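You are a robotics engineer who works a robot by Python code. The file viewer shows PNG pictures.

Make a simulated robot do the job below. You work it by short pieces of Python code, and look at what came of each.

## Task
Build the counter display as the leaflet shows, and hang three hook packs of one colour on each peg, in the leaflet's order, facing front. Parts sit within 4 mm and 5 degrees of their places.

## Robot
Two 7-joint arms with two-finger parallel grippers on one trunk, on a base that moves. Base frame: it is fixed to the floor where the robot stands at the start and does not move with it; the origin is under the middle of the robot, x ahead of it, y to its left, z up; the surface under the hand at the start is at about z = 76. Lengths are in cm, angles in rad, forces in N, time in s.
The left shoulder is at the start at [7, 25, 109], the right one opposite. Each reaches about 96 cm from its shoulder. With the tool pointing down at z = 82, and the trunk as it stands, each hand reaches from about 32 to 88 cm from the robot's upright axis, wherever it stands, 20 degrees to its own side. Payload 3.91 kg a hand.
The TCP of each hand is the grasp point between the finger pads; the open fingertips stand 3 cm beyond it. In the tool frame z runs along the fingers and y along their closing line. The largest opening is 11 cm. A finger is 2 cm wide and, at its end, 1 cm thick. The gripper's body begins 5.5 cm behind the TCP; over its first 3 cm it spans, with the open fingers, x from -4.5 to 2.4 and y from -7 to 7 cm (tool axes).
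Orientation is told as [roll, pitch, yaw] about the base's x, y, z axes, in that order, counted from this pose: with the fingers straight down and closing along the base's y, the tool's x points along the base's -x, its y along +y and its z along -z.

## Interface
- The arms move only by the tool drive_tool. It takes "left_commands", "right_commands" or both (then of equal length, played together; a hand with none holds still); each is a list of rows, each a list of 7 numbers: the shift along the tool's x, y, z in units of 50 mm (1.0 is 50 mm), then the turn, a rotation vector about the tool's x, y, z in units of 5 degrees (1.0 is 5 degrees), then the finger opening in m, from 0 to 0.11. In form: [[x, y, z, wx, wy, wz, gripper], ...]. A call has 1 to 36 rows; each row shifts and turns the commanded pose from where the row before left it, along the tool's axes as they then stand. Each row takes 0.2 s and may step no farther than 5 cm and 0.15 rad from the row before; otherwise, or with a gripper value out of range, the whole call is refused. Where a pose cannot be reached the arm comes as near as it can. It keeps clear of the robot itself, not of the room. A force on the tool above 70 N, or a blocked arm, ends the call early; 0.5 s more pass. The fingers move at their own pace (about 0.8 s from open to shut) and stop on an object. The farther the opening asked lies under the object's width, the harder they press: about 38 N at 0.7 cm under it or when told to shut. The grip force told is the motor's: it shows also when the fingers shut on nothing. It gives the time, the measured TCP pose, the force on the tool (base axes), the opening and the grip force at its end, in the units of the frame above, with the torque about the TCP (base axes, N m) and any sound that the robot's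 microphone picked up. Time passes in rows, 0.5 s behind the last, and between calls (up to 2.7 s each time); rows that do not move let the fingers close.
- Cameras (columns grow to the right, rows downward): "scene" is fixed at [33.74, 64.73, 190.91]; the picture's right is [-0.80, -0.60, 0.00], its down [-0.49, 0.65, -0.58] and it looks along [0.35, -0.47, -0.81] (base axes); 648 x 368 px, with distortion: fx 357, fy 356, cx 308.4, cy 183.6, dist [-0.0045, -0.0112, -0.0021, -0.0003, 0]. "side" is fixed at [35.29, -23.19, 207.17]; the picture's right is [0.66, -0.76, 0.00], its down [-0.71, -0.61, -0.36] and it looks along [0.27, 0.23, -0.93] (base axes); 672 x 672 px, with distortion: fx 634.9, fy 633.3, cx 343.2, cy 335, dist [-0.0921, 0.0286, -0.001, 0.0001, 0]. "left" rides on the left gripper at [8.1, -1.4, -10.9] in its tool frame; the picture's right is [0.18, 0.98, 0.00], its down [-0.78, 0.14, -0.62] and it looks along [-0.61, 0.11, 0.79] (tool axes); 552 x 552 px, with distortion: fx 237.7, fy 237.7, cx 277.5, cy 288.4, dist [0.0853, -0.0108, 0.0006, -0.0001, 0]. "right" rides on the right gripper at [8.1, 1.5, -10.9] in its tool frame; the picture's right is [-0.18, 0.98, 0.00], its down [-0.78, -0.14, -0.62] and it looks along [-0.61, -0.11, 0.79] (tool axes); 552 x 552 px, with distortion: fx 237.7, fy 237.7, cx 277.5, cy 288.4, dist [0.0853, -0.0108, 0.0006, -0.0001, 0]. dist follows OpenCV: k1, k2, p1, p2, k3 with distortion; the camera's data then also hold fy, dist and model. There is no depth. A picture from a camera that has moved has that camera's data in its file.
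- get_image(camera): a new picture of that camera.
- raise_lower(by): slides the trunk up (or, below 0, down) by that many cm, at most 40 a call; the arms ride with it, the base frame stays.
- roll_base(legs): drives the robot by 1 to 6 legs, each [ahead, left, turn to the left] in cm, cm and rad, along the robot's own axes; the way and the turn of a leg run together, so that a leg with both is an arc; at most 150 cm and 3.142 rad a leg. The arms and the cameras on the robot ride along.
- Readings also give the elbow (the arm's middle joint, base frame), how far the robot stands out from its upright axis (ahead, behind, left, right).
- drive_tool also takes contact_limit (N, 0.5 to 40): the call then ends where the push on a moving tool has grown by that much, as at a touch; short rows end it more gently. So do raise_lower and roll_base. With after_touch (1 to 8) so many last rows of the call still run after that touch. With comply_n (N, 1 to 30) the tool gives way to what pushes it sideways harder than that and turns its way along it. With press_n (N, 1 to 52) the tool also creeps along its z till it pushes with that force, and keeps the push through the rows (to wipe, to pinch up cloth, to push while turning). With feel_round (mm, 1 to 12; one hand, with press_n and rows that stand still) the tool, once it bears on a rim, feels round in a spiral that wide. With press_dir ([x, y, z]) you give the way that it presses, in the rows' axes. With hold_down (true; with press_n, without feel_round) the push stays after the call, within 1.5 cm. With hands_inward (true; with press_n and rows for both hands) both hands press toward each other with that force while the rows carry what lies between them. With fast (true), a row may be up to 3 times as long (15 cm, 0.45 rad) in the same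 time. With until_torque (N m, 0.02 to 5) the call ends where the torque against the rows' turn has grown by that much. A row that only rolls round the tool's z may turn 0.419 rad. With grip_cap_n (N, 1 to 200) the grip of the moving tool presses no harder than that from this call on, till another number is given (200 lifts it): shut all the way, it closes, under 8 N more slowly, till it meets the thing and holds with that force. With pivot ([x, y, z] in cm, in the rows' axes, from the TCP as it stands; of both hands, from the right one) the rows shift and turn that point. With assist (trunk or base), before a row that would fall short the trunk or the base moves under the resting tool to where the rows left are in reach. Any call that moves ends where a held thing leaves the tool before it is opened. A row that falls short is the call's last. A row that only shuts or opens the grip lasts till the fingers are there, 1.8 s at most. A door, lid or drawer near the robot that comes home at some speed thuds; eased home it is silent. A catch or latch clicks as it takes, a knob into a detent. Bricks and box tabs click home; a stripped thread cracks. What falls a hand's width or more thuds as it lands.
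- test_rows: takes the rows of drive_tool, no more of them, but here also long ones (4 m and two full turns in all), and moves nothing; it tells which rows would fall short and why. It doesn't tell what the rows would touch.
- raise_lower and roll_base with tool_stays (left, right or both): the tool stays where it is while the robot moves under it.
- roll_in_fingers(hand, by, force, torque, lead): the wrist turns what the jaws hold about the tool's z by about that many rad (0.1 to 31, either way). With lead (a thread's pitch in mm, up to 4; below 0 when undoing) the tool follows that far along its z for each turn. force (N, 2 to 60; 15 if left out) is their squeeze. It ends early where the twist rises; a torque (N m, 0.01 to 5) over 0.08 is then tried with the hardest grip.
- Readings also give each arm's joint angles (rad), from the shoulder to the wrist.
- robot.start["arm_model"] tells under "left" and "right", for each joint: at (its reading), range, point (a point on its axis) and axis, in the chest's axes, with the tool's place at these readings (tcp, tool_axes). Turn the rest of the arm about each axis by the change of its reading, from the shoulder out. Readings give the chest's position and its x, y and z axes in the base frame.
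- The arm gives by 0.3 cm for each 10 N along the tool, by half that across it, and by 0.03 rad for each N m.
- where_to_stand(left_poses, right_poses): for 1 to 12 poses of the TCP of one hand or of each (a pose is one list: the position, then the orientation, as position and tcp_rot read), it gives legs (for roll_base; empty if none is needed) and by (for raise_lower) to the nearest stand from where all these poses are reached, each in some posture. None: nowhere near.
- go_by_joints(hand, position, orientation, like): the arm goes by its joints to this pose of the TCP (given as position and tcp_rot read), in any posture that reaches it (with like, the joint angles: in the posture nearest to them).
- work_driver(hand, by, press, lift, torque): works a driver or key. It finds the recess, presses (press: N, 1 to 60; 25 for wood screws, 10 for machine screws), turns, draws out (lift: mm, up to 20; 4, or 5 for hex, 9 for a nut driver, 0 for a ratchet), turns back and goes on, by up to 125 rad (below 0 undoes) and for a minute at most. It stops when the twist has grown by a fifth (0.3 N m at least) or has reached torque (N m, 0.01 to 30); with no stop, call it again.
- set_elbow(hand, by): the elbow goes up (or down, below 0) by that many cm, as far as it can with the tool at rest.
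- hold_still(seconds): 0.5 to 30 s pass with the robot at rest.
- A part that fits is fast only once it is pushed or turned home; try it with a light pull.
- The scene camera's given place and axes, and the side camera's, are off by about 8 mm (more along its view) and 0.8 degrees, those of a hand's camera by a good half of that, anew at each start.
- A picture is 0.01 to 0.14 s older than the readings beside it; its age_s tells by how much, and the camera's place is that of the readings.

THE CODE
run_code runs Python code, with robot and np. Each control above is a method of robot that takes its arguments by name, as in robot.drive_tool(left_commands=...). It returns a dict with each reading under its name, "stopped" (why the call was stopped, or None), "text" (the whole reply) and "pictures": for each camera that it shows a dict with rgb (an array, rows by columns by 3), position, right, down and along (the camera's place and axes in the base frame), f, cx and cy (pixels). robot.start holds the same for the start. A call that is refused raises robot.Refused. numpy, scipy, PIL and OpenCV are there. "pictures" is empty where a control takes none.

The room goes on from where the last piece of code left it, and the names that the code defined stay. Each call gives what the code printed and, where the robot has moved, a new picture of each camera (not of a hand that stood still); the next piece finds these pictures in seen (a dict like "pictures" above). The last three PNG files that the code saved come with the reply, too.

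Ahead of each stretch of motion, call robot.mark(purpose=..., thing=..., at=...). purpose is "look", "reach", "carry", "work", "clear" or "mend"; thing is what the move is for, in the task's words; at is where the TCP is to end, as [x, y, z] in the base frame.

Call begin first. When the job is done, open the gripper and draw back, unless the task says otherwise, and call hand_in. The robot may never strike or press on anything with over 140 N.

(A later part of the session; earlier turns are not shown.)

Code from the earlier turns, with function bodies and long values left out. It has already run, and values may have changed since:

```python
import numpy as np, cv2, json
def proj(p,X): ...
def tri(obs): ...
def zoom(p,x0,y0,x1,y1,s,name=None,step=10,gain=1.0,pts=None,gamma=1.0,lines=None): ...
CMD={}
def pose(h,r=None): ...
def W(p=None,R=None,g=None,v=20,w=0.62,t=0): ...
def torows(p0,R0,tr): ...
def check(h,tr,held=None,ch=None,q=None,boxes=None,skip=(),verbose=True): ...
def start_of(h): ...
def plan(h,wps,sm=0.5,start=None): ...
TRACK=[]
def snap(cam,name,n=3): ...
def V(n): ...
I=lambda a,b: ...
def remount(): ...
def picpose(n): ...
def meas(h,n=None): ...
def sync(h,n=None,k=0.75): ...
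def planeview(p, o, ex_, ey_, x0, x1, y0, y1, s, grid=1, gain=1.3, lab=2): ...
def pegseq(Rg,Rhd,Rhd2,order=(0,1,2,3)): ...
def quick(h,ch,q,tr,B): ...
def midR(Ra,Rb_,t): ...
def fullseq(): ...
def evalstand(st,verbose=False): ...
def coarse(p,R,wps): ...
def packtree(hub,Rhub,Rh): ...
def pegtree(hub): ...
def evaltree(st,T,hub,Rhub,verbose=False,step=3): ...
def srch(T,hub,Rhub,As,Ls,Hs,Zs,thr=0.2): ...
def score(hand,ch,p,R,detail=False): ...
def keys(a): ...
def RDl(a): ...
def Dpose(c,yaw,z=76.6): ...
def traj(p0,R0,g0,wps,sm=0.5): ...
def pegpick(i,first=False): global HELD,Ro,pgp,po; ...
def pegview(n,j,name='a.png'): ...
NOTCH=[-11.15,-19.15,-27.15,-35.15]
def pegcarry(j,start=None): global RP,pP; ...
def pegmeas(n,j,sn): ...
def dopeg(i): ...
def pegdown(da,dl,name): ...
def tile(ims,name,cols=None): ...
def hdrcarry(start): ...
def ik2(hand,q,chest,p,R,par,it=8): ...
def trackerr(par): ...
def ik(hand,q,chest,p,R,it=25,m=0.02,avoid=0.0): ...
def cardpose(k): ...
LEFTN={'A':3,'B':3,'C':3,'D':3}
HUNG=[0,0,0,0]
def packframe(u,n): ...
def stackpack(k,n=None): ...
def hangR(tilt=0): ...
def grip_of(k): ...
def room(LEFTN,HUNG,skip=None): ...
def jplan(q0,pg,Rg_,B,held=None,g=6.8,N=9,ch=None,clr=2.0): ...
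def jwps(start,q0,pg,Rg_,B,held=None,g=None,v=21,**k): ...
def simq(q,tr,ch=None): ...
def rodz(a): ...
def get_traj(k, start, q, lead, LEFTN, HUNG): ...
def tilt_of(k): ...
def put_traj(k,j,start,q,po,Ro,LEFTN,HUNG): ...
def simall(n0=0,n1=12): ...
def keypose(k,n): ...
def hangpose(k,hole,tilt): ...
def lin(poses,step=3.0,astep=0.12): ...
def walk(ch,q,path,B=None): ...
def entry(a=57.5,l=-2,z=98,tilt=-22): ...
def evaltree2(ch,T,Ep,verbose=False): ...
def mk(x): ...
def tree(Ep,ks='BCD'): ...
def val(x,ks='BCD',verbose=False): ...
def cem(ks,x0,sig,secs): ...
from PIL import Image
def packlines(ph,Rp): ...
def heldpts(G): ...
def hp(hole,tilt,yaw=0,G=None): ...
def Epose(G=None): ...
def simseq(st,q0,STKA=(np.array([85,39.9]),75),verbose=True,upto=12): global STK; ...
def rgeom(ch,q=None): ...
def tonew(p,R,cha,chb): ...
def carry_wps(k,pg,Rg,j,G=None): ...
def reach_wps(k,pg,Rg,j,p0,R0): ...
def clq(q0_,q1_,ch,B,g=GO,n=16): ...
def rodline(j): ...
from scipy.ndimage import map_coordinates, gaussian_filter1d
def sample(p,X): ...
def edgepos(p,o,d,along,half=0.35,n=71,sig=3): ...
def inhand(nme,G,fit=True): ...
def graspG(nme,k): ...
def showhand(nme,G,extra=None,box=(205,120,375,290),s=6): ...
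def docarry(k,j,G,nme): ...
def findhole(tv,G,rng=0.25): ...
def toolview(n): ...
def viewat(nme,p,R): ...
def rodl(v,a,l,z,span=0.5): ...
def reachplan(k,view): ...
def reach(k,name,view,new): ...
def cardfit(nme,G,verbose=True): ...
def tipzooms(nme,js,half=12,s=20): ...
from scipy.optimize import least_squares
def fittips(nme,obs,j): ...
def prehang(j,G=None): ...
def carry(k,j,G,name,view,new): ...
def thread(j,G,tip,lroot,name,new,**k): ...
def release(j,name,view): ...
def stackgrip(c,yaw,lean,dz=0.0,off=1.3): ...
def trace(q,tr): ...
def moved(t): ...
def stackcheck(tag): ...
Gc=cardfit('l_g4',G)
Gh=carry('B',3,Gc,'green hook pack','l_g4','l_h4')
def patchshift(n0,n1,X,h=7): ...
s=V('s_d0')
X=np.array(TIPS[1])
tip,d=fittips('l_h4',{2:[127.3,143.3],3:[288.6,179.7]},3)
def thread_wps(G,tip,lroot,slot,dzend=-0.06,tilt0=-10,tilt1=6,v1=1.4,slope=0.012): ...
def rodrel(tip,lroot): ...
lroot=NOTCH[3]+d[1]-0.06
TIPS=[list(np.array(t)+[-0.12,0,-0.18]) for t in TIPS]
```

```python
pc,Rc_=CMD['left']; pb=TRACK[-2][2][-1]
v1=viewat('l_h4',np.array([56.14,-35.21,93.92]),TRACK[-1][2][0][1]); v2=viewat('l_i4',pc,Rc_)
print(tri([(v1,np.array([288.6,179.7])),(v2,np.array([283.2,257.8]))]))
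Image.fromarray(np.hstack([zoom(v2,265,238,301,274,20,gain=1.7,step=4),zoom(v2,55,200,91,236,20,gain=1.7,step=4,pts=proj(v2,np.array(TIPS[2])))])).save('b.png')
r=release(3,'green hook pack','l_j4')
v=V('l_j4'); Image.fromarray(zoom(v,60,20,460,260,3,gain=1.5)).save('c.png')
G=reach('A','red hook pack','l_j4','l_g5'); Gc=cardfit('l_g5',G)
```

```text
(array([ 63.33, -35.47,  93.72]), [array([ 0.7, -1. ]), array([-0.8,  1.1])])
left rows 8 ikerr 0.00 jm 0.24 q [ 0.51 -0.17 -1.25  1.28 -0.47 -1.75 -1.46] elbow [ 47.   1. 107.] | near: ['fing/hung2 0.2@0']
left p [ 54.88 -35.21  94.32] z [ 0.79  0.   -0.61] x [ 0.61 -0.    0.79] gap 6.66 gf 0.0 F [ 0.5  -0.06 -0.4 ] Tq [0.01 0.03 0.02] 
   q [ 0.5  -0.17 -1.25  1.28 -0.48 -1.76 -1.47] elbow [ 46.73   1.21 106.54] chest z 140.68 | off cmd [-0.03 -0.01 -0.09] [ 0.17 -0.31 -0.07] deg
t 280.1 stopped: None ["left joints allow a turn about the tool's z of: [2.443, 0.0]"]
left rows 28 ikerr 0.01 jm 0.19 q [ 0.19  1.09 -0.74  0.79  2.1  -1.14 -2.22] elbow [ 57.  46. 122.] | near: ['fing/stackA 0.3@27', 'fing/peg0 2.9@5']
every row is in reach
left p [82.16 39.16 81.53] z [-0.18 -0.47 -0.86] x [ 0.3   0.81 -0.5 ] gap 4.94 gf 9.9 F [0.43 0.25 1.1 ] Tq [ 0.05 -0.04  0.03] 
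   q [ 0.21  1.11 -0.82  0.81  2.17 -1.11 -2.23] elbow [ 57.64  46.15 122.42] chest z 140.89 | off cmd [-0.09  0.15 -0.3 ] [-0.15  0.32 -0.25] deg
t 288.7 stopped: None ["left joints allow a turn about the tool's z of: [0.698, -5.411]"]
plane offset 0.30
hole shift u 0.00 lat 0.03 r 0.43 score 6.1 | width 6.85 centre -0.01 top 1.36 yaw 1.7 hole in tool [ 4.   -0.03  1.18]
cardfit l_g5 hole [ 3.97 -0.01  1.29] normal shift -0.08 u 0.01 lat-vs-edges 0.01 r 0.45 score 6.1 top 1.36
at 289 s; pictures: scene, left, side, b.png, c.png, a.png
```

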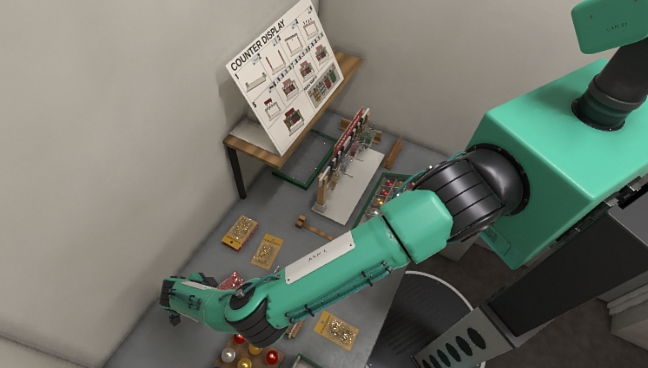

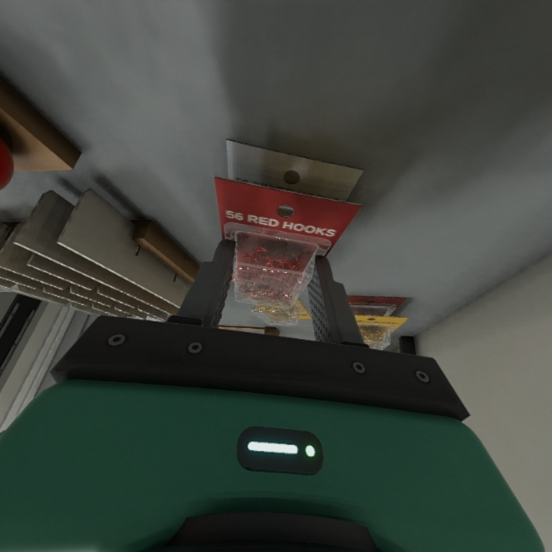

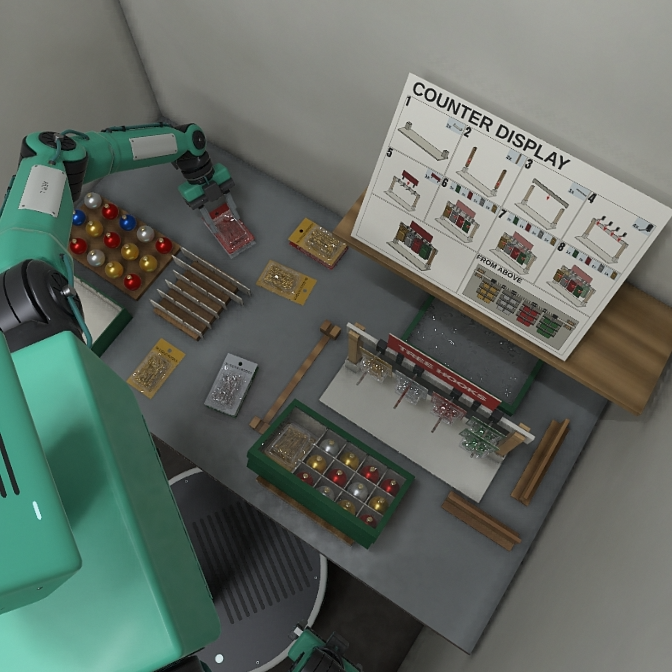

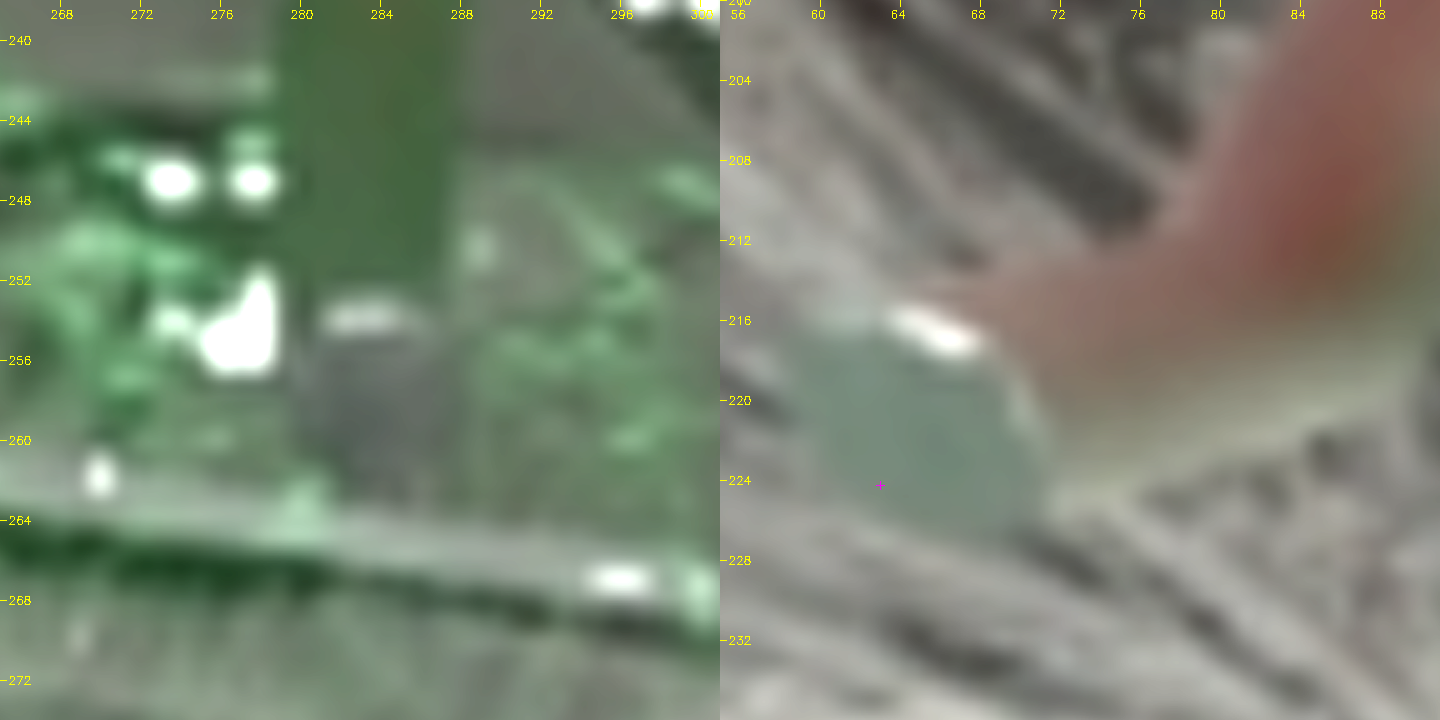

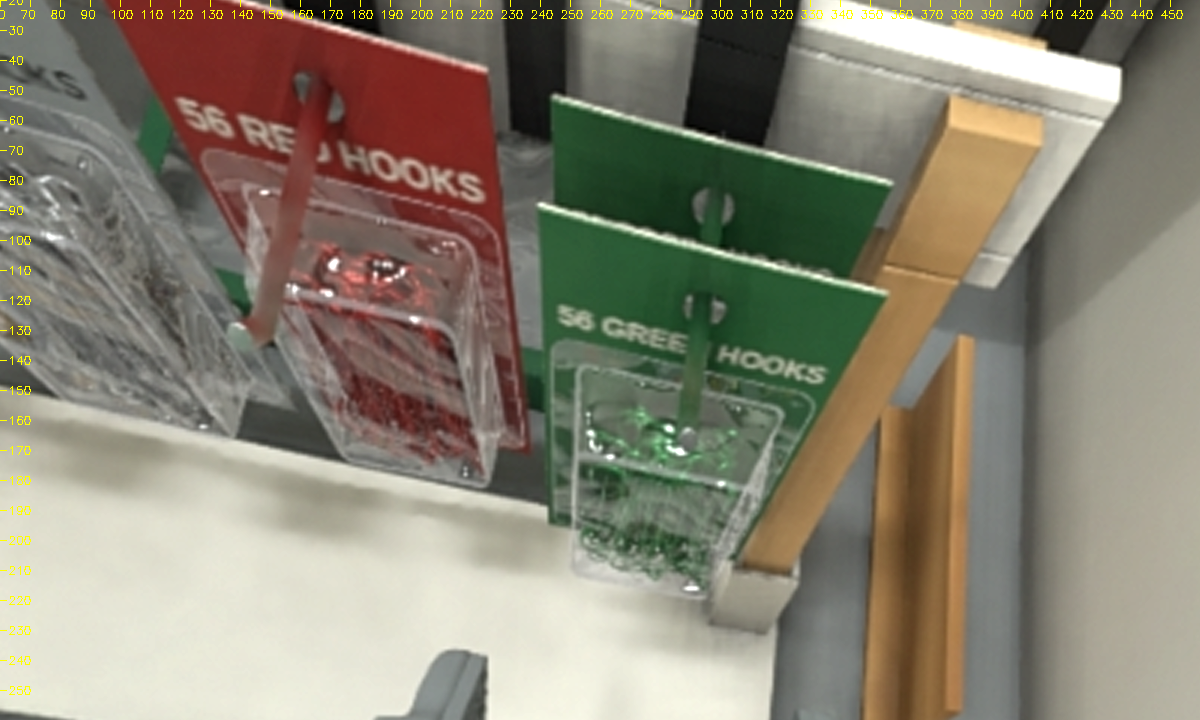

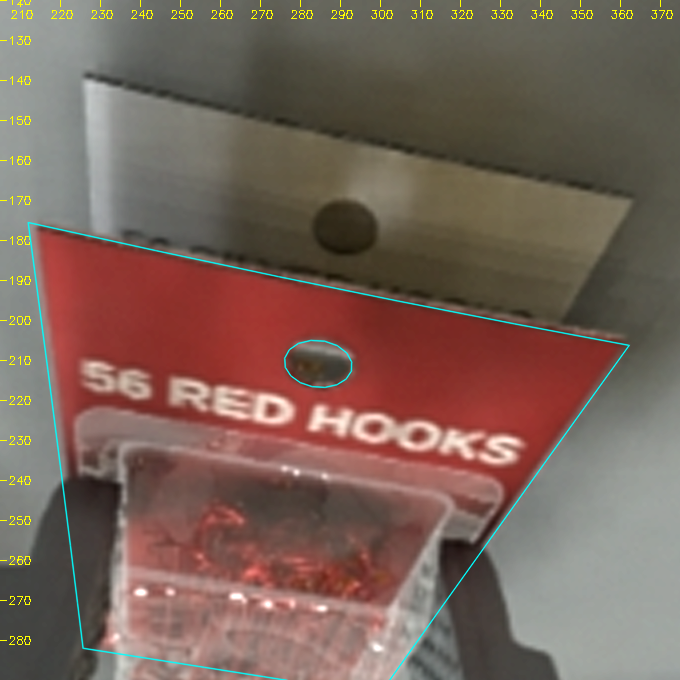

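```python
Gh=carry('A',2,Gc,'red hook pack','l_g5','l_h5')
```

```text
left rows 27 ikerr 0.01 jm 0.17 q [ 0.4   0.01 -1.2   1.54 -0.49 -1.78 -1.52] elbow [ 48.   9. 104.] | near: ['held/peg2 1.9@26', 'held/box5 2.0@24', 'held/peg0 2.4@21', 'held/peg1 2.7@22', 'fing/peg0 2.9@21']
every row is in reach
left p [ 56.35 -27.19  94.06] z [ 0.76  0.01 -0.65] x [0.65 0.   0.76] gap 4.94 gf 10.0 F [-0.48 -0.64 -0.4 ] Tq [0.02 0.01 0.02] 
   q [ 0.44  0.03 -1.25  1.56 -0.44 -1.82 -1.49] elbow [ 49.55   9.02 104.45] chest z 140.48 | off cmd [0.2  0.   0.07] [0.07 0.19 0.17] deg
t 295.2 stopped: None ["left joints allow a turn about the tool's z of: [2.618, -1.92]"]
cardfit l_h5 hole [ 3.98 -0.    1.31] normal shift -0.03 u 0.03 lat-vs-edges -0.01 r 0.43 score 9.4 top 1.33
1 [130.29 147.06]
2 [287.76 182.4 ]
3 [427.28 207.93]
at 295 s; pictures: scene, left, side, a.png
```

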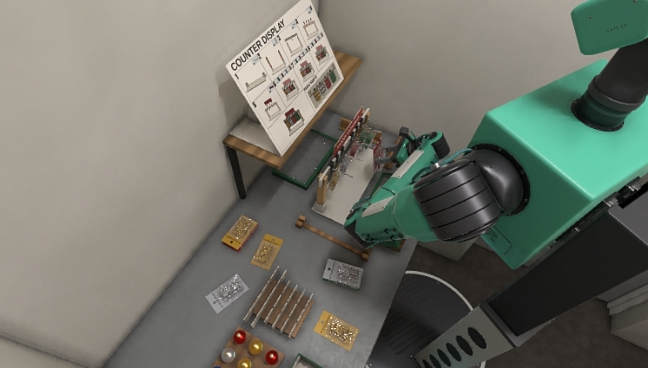

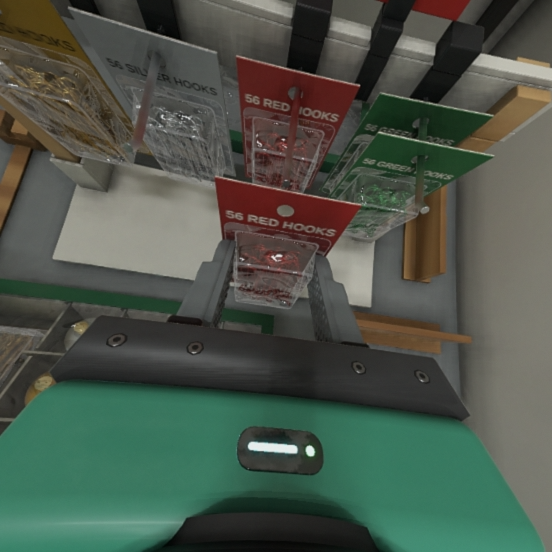

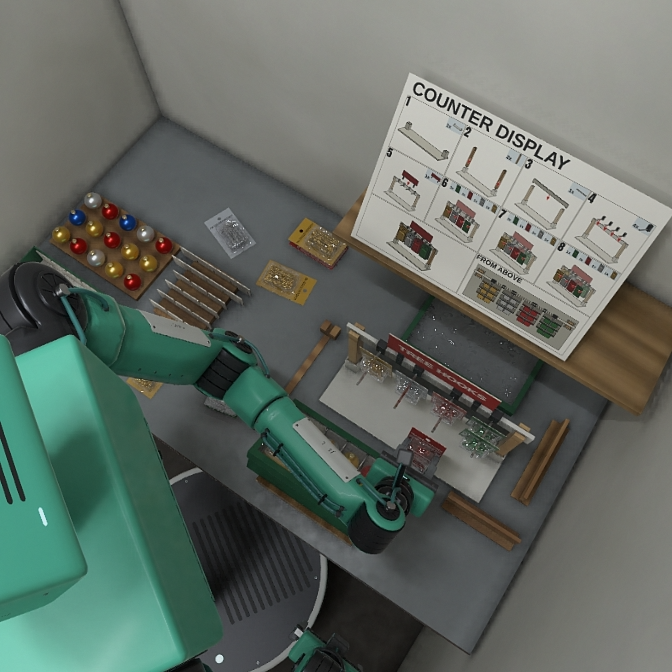

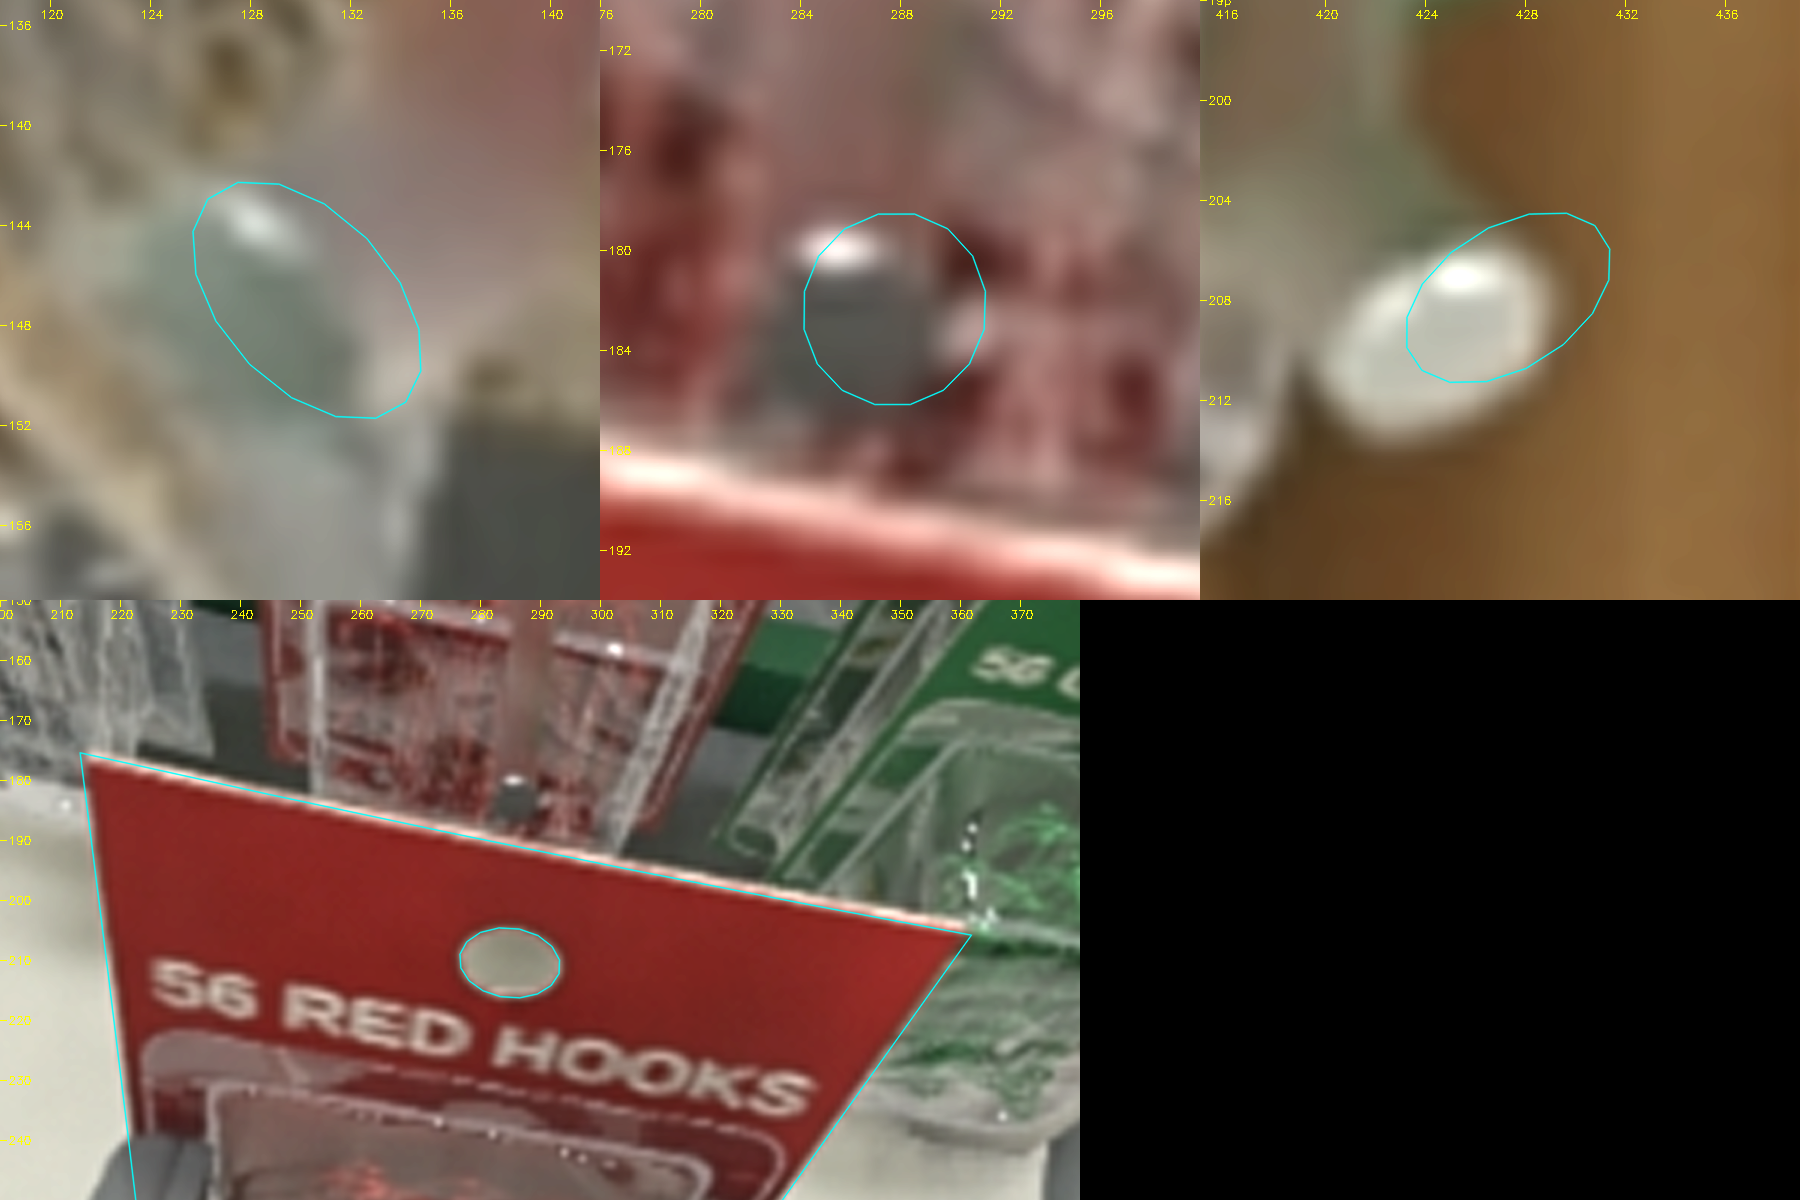

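```python
tip,d=fittips('l_h5',{1:[128.0,147.7],2:[285.7,183.6],3:[424.6,209.7]},2)
r=thread(2,Gh,tip,NOTCH[2]+d[1]-0.06,'red hook pack','l_i5')
```

```text
display shift [-0.06  0.1  -0.04] res [ 0.1  0.5 -0.1 -0.1  0.3 -0.5]
tip [ 61.63 -27.06  95.8 ] rod l [-27.45 -26.68 -27.06 -26.97 -27.05]
left rows 19 ikerr 0.01 jm 0.20 q [ 0.48  0.06 -1.29  1.37 -0.65 -1.69 -1.41] elbow [ 51.   9. 105.] | near: ['held/hung2 -1.0@18', 'fing/hung2 -0.3@18', 'fing/hung3 0.5@18', 'held/hung1 0.8@15', 'fing/hung1 0.8@16', 'held/hung3 1.0@18', 'held/box5 2.4@0']
every row is in reach
left p [ 62.92 -27.11  92.12] z [ 0.91  0.   -0.41] x [0.41 0.   0.91] gap 4.94 gf 9.5 F [0.14 0.29 0.5 ] Tq [0.   0.02 0.04] 
   q [ 0.5   0.06 -1.32  1.38 -0.62 -1.72 -1.38] elbow [ 52.35   8.82 105.66] chest z 140.48 | off cmd [ 0.15 -0.01 -0.04] [ 0.   -0.02  0.04] deg
t 299.2 stopped: None ["left joints allow a turn about the tool's z of: [2.443, -3.491]"]
cardfit l_i5 hole [ 3.98 -0.    1.28] normal shift 0.03 u -0.01 lat-vs-edges 0.00 r 0.45 score 5.7 top 1.41
at 299 s; pictures: scene, left, side, a.png
```

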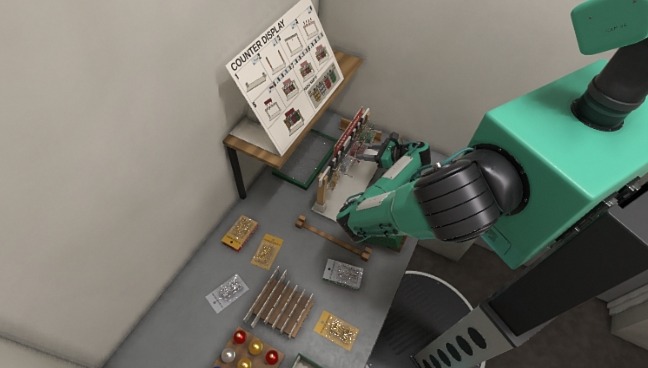

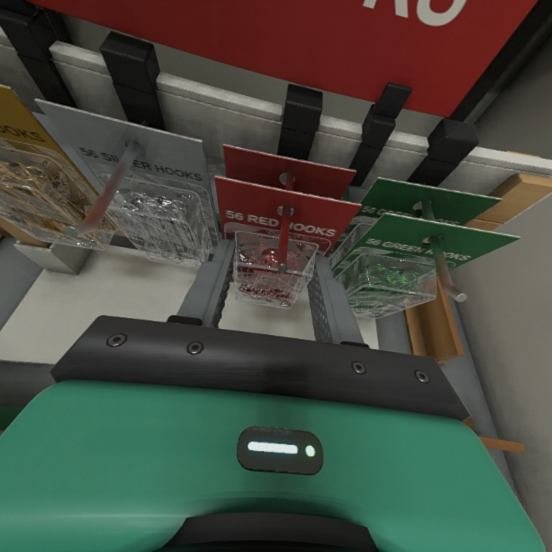

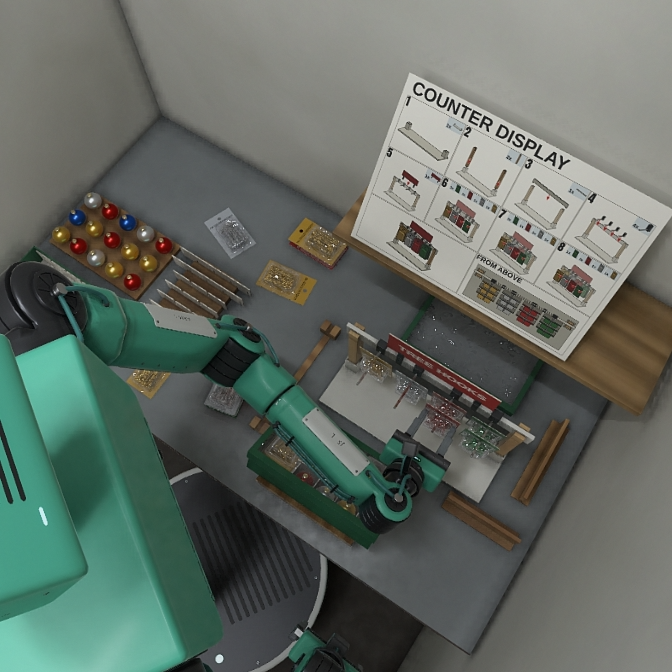

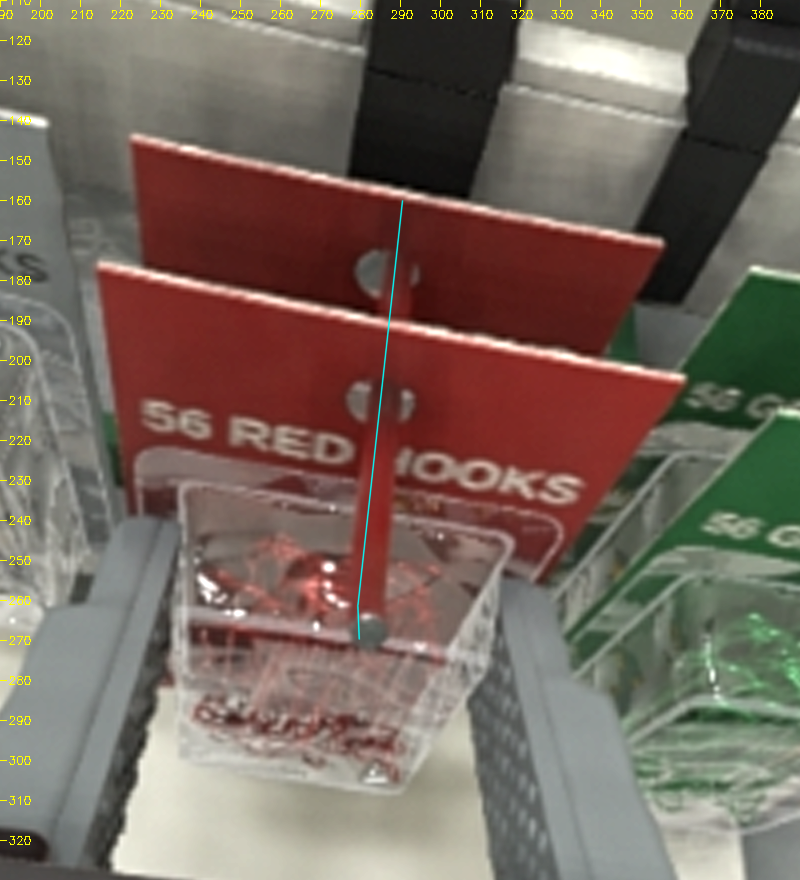

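```python
def reachplan(k,view):
    sync('left',view,0.6); pg,Rg=keypose(k,LEFTN[k]); pg=pg+[0,0,0.08]
    w=[W(*Epose(),v=24),W(pg+[0,0,10],Rg,v=24,w=0.68),W(pg+[0,0,3],Rg,v=16),W(pg,Rg,v=7)]
    tr=plan('left',w); check('left',tr,boxes=room(LEFTN,HUNG,k),skip=('table',))
    t=robot.test_rows(left_commands=torows(*start_of('left'),tr))['text']; print(t[:200])
    return tr+[(pg,Rg,0.0)],'every row' in t
r=release(2,'red hook pack','l_j5')
v=V('l_j5'); Image.fromarray(zoom(v,60,20,500,260,3,gain=1.5)).save('c.png')
G=reach('C','silver hook pack','l_j5','l_g6'); Gc=cardfit('l_g6',G)
```

```text
left rows 8 ikerr 0.01 jm 0.18 q [ 0.41  0.02 -1.25  1.56 -0.51 -1.83 -1.5 ] elbow [ 48.   9. 104.] | near: ['fing/hung3 -0.3@1', 'fing/hung1 0.0@0']
left p [ 55.   -27.09  94.45] z [ 0.79  0.01 -0.61] x [0.61 0.   0.79] gap 6.63 gf 0.0 F [-0.07  0.21 -0.6 ] Tq [0. 0. 0.] 
   q [ 0.42  0.02 -1.27  1.57 -0.5  -1.84 -1.49] elbow [ 48.57   8.9  104.35] chest z 140.48 | off cmd [0.08 0.01 0.04] [ 0.11 -0.2   0.35] deg
t 301.5 stopped: None ["left joints allow a turn about the tool's z of: [2.618, -1.92]"]
left rows 23 ikerr 0.02 jm 0.16 q [-0.03  0.98 -0.81  1.81  1.25 -1.19 -1.9 ] elbow [ 52.  46. 117.] | near: ['fing/stackC 0.4@22', 'fing/peg0 3.0@3']
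every row is in reach
left p [53.68 14.17 81.74] z [-0.49 -0.11 -0.87] x [ 0.85  0.19 -0.5 ] gap 4.93 gf 10.0 F [2.31 0.72 2.3 ] Tq [-0.07  0.04  0.  ] 
   q [ 0.07  1.03 -0.96  1.8   1.29 -1.11 -1.88] elbow [ 54.62  45.67 118.7 ] chest z 140.78 | off cmd [ 0.17  0.2  -0.17] [ 0.01 -0.03 -0.05] deg
t 308.1 stopped: None ["left joints allow a turn about the tool's z of: [1.047, -5.585]"]
plane offset 0.08
hole shift u -0.22 lat -0.01 r 0.42 score 6.9 | width 7.12 centre -0.10 top 1.43 yaw 0.4 hole in tool [3.92 0.01 1.48]
cardfit l_g6 hole [3.79 0.07 1.82] normal shift -0.23 u -0.01 lat-vs-edges 0.07 r 0.42 score 6.9 top 1.48
at 308 s; pictures: scene, left, side, c.png, a.png
```

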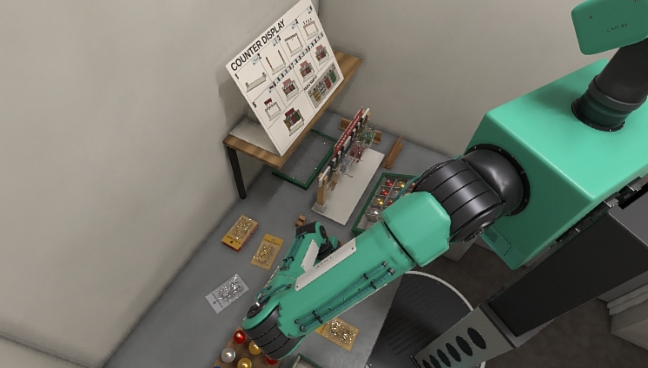

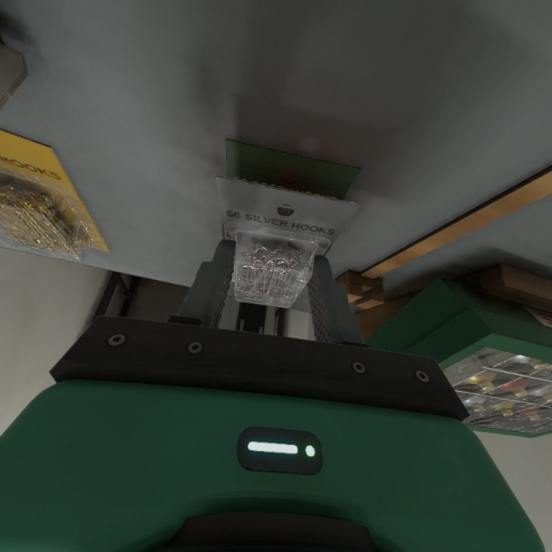

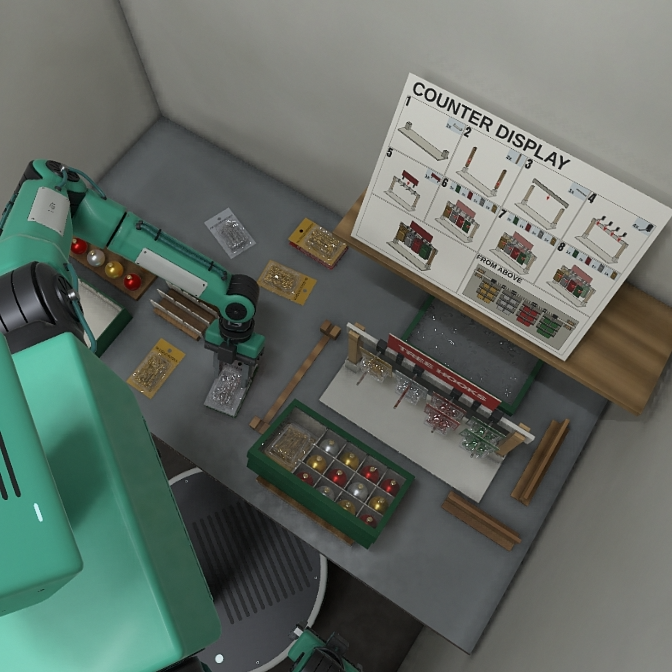

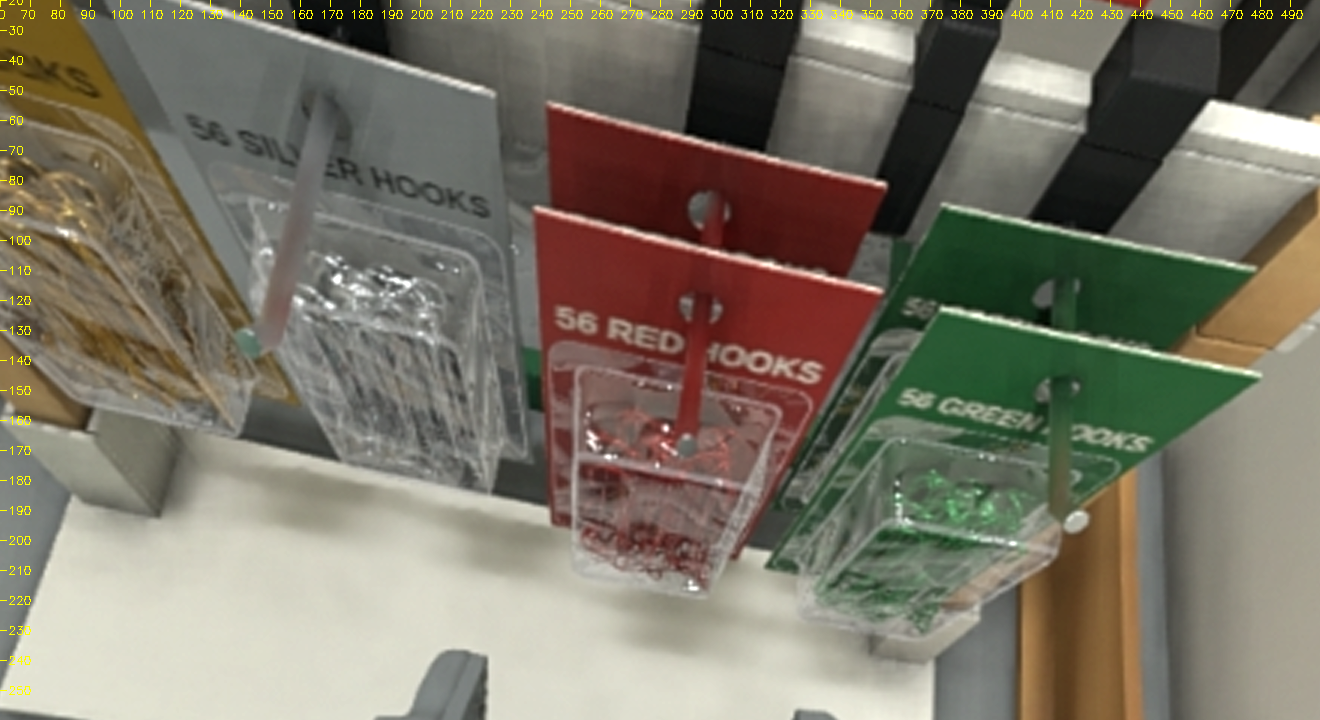

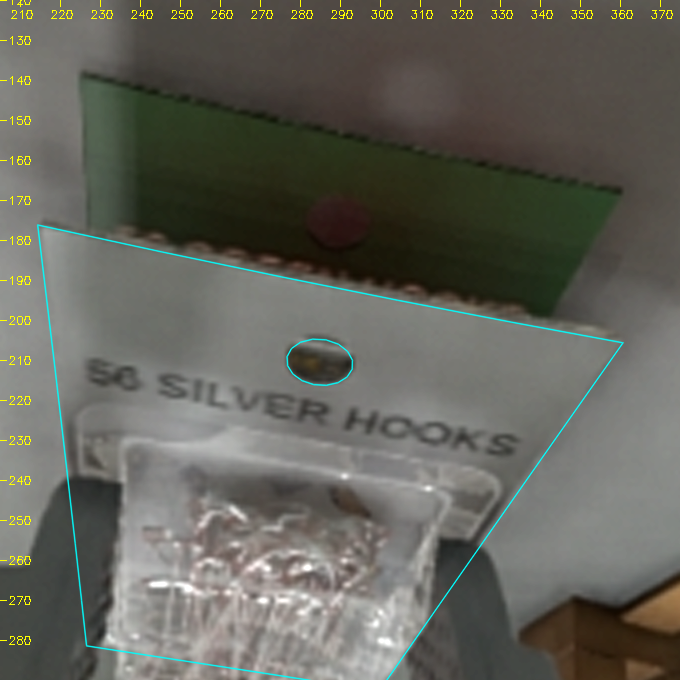

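```python
Gh=carry('C',1,G,'silver hook pack','l_g6','l_h6')
```

```text
left rows 21 ikerr 0.01 jm 0.15 q [ 0.32  0.19 -1.22  1.78 -0.51 -1.83 -1.52] elbow [ 49.  17. 103.] | near: ['held/peg1 2.0@20', 'held/box5 2.0@18', 'held/box4 2.2@10', 'held/peg0 2.6@16']
every row is in reach
left p [ 56.12 -19.36  94.2 ] z [ 0.76 -0.   -0.65] x [0.65 0.   0.76] gap 4.93 gf 10.2 F [-0.02 -0.2   0.3 ] Tq [0.01 0.01 0.01] 
   q [ 0.37  0.21 -1.27  1.78 -0.46 -1.85 -1.48] elbow [ 50.79  16.78 103.93] chest z 140.73 | off cmd [ 0.09 -0.16  0.1 ] [-0.11  0.2   0.01] deg
t 312.5 stopped: None ["left joints allow a turn about the tool's z of: [2.793, -3.142]"]
cardfit l_h6 hole [3.95 0.   1.5 ] normal shift -0.03 u 0.05 lat-vs-edges 0.01 r 0.47 score 4.0 top 1.40
0 [130.48 144.36]
1 [286.79 180.78]
2 [422.79 205.73]
at 312 s; pictures: scene, left, side, a.png
```

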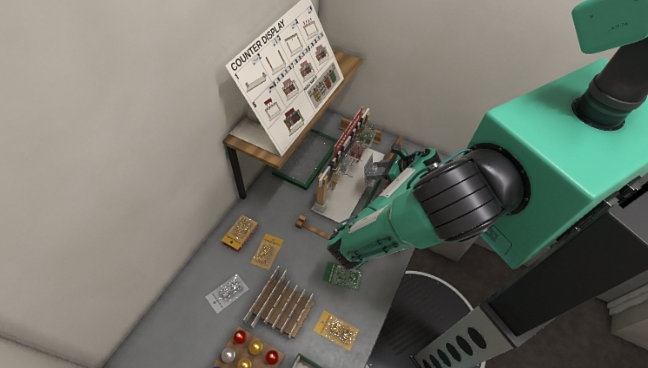

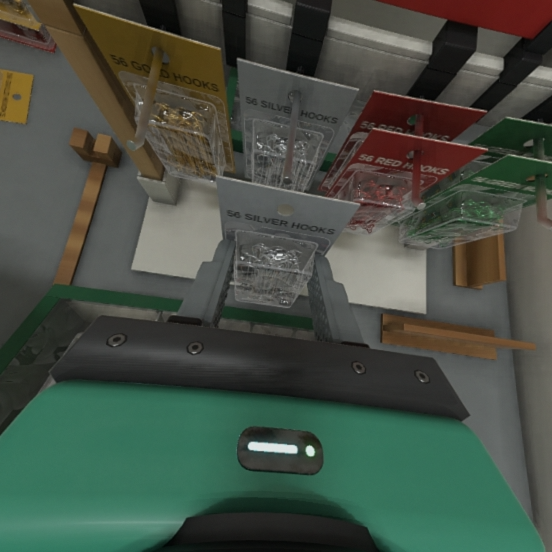

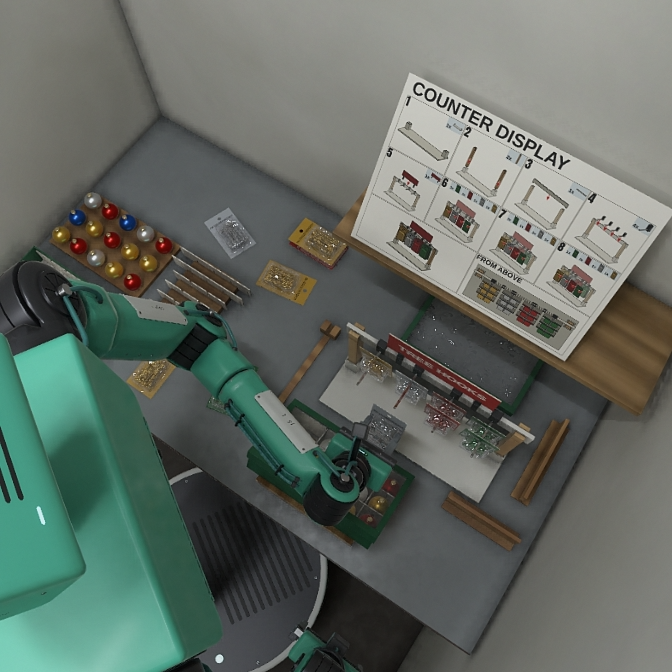

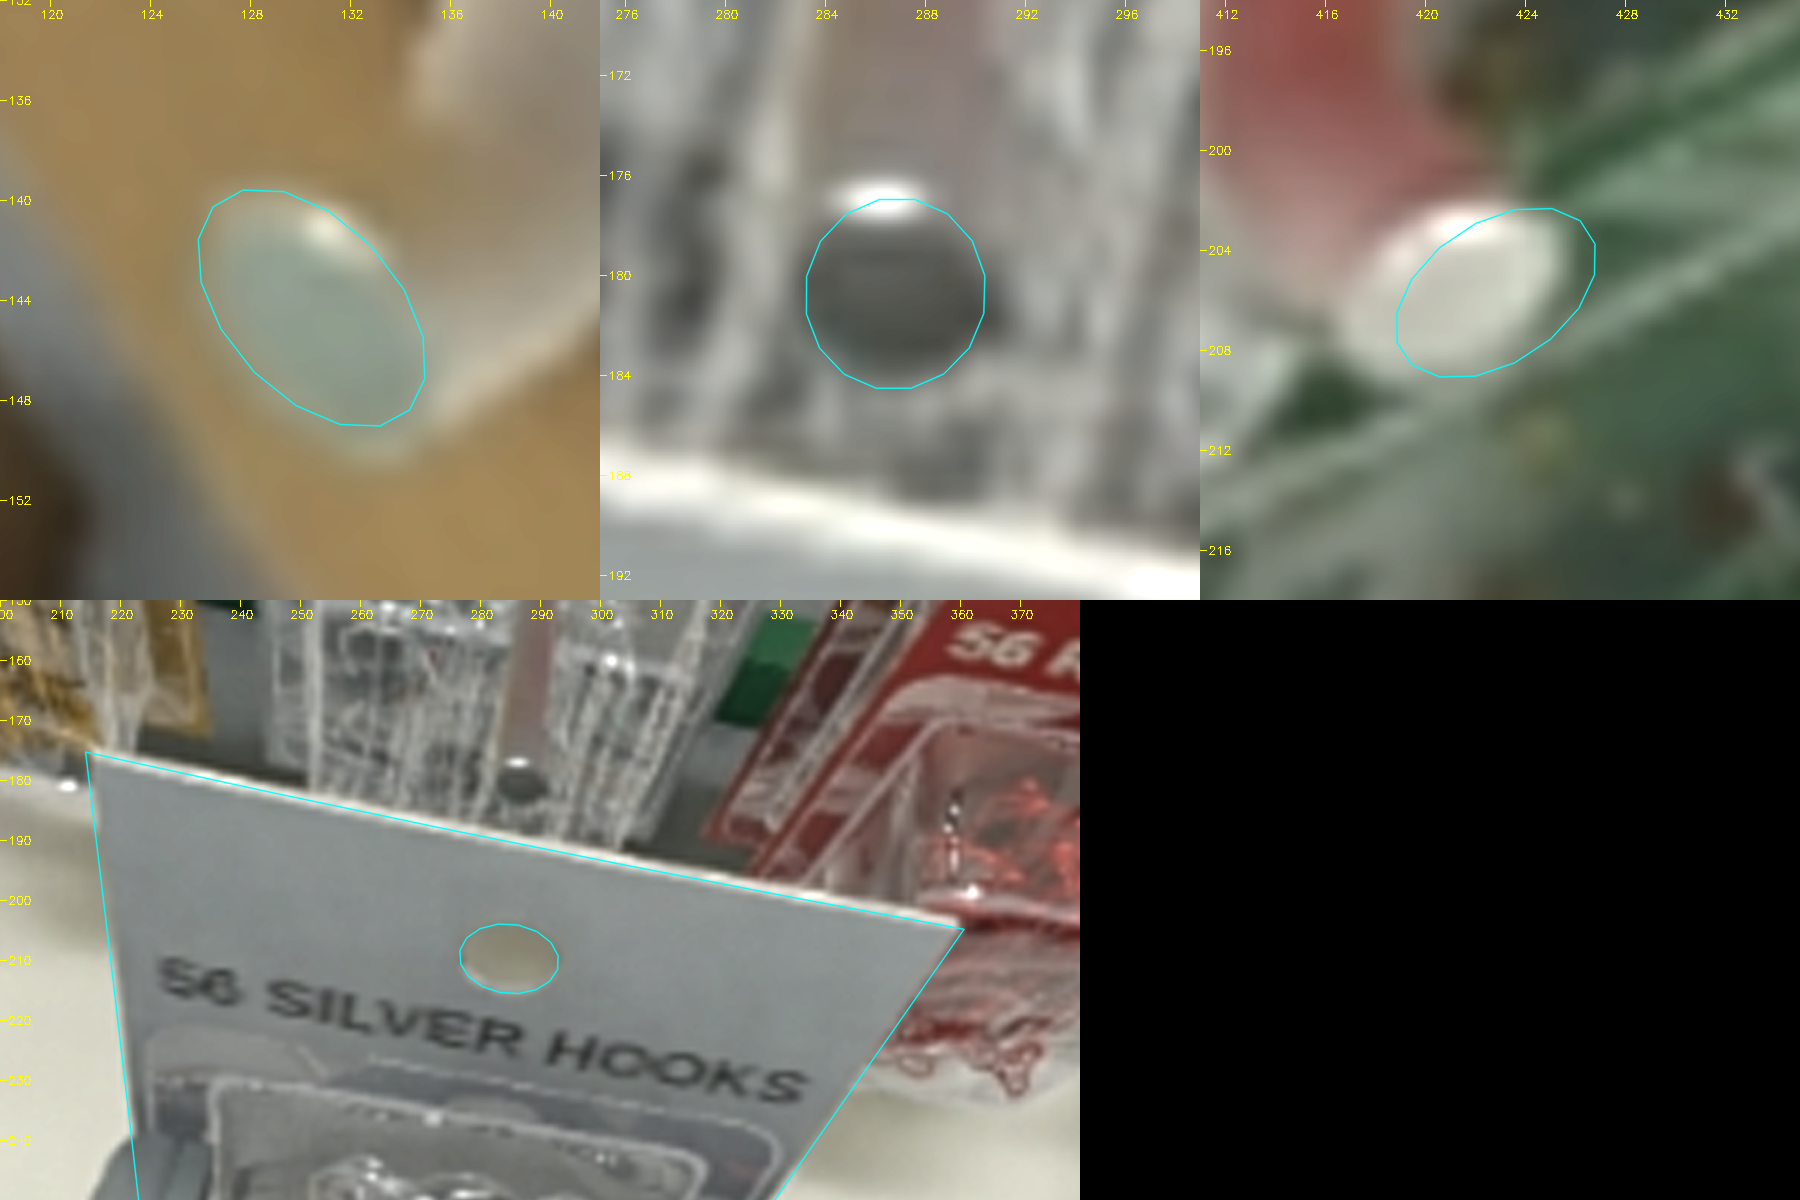

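```python
tip,d=fittips('l_h6',{0:[130.6,145.0],1:[286.6,180.6],2:[421.0,205.8]},1)
r=thread(1,Gh,tip,NOTCH[1]+d[1]-0.08,'silver hook pack','l_i6')
```

```text
display shift [ 0.04  0.02 -0.06] res [ 0.2 -0.4 -0.4  0.3  0.6 -0.1]
tip [ 61.73 -19.19  95.75] rod l [-19.18 -19.16 -19.21 -19.16 -19.18]
left rows 19 ikerr 0.01 jm 0.17 q [ 0.37  0.23 -1.26  1.59 -0.71 -1.71 -1.43] elbow [ 51.  17. 104.] | near: ['held/hung1 -1.0@18', 'fing/hung1 -0.2@18', 'fing/hung2 0.3@18', 'held/hung2 0.8@18', 'held/hung0 1.0@15', 'fing/hung0 1.0@17', 'held/box5 2.3@0']
every row is in reach
left p [ 62.59 -19.12  92.33] z [ 0.91 -0.   -0.41] x [ 0.41 -0.    0.91] gap 4.93 gf 10.8 F [ 1.36  0.43 -0.5 ] Tq [0.03 0.01 0.01] 
   q [ 0.43  0.25 -1.34  1.6  -0.64 -1.76 -1.38] elbow [ 53.38  16.5  104.98] chest z 140.73 | off cmd [-0.04  0.08  0.13] [-0.02  0.21 -0.09] deg
t 316.4 stopped: None ["left joints allow a turn about the tool's z of: [2.618, -4.712]"]
cardfit l_i6 hole [ 4.1  -0.04  1.12] normal shift 0.25 u 0.03 lat-vs-edges 0.01 r 0.43 score 4.6 top 1.33
at 316 s; pictures: scene, left, side, a.png
```

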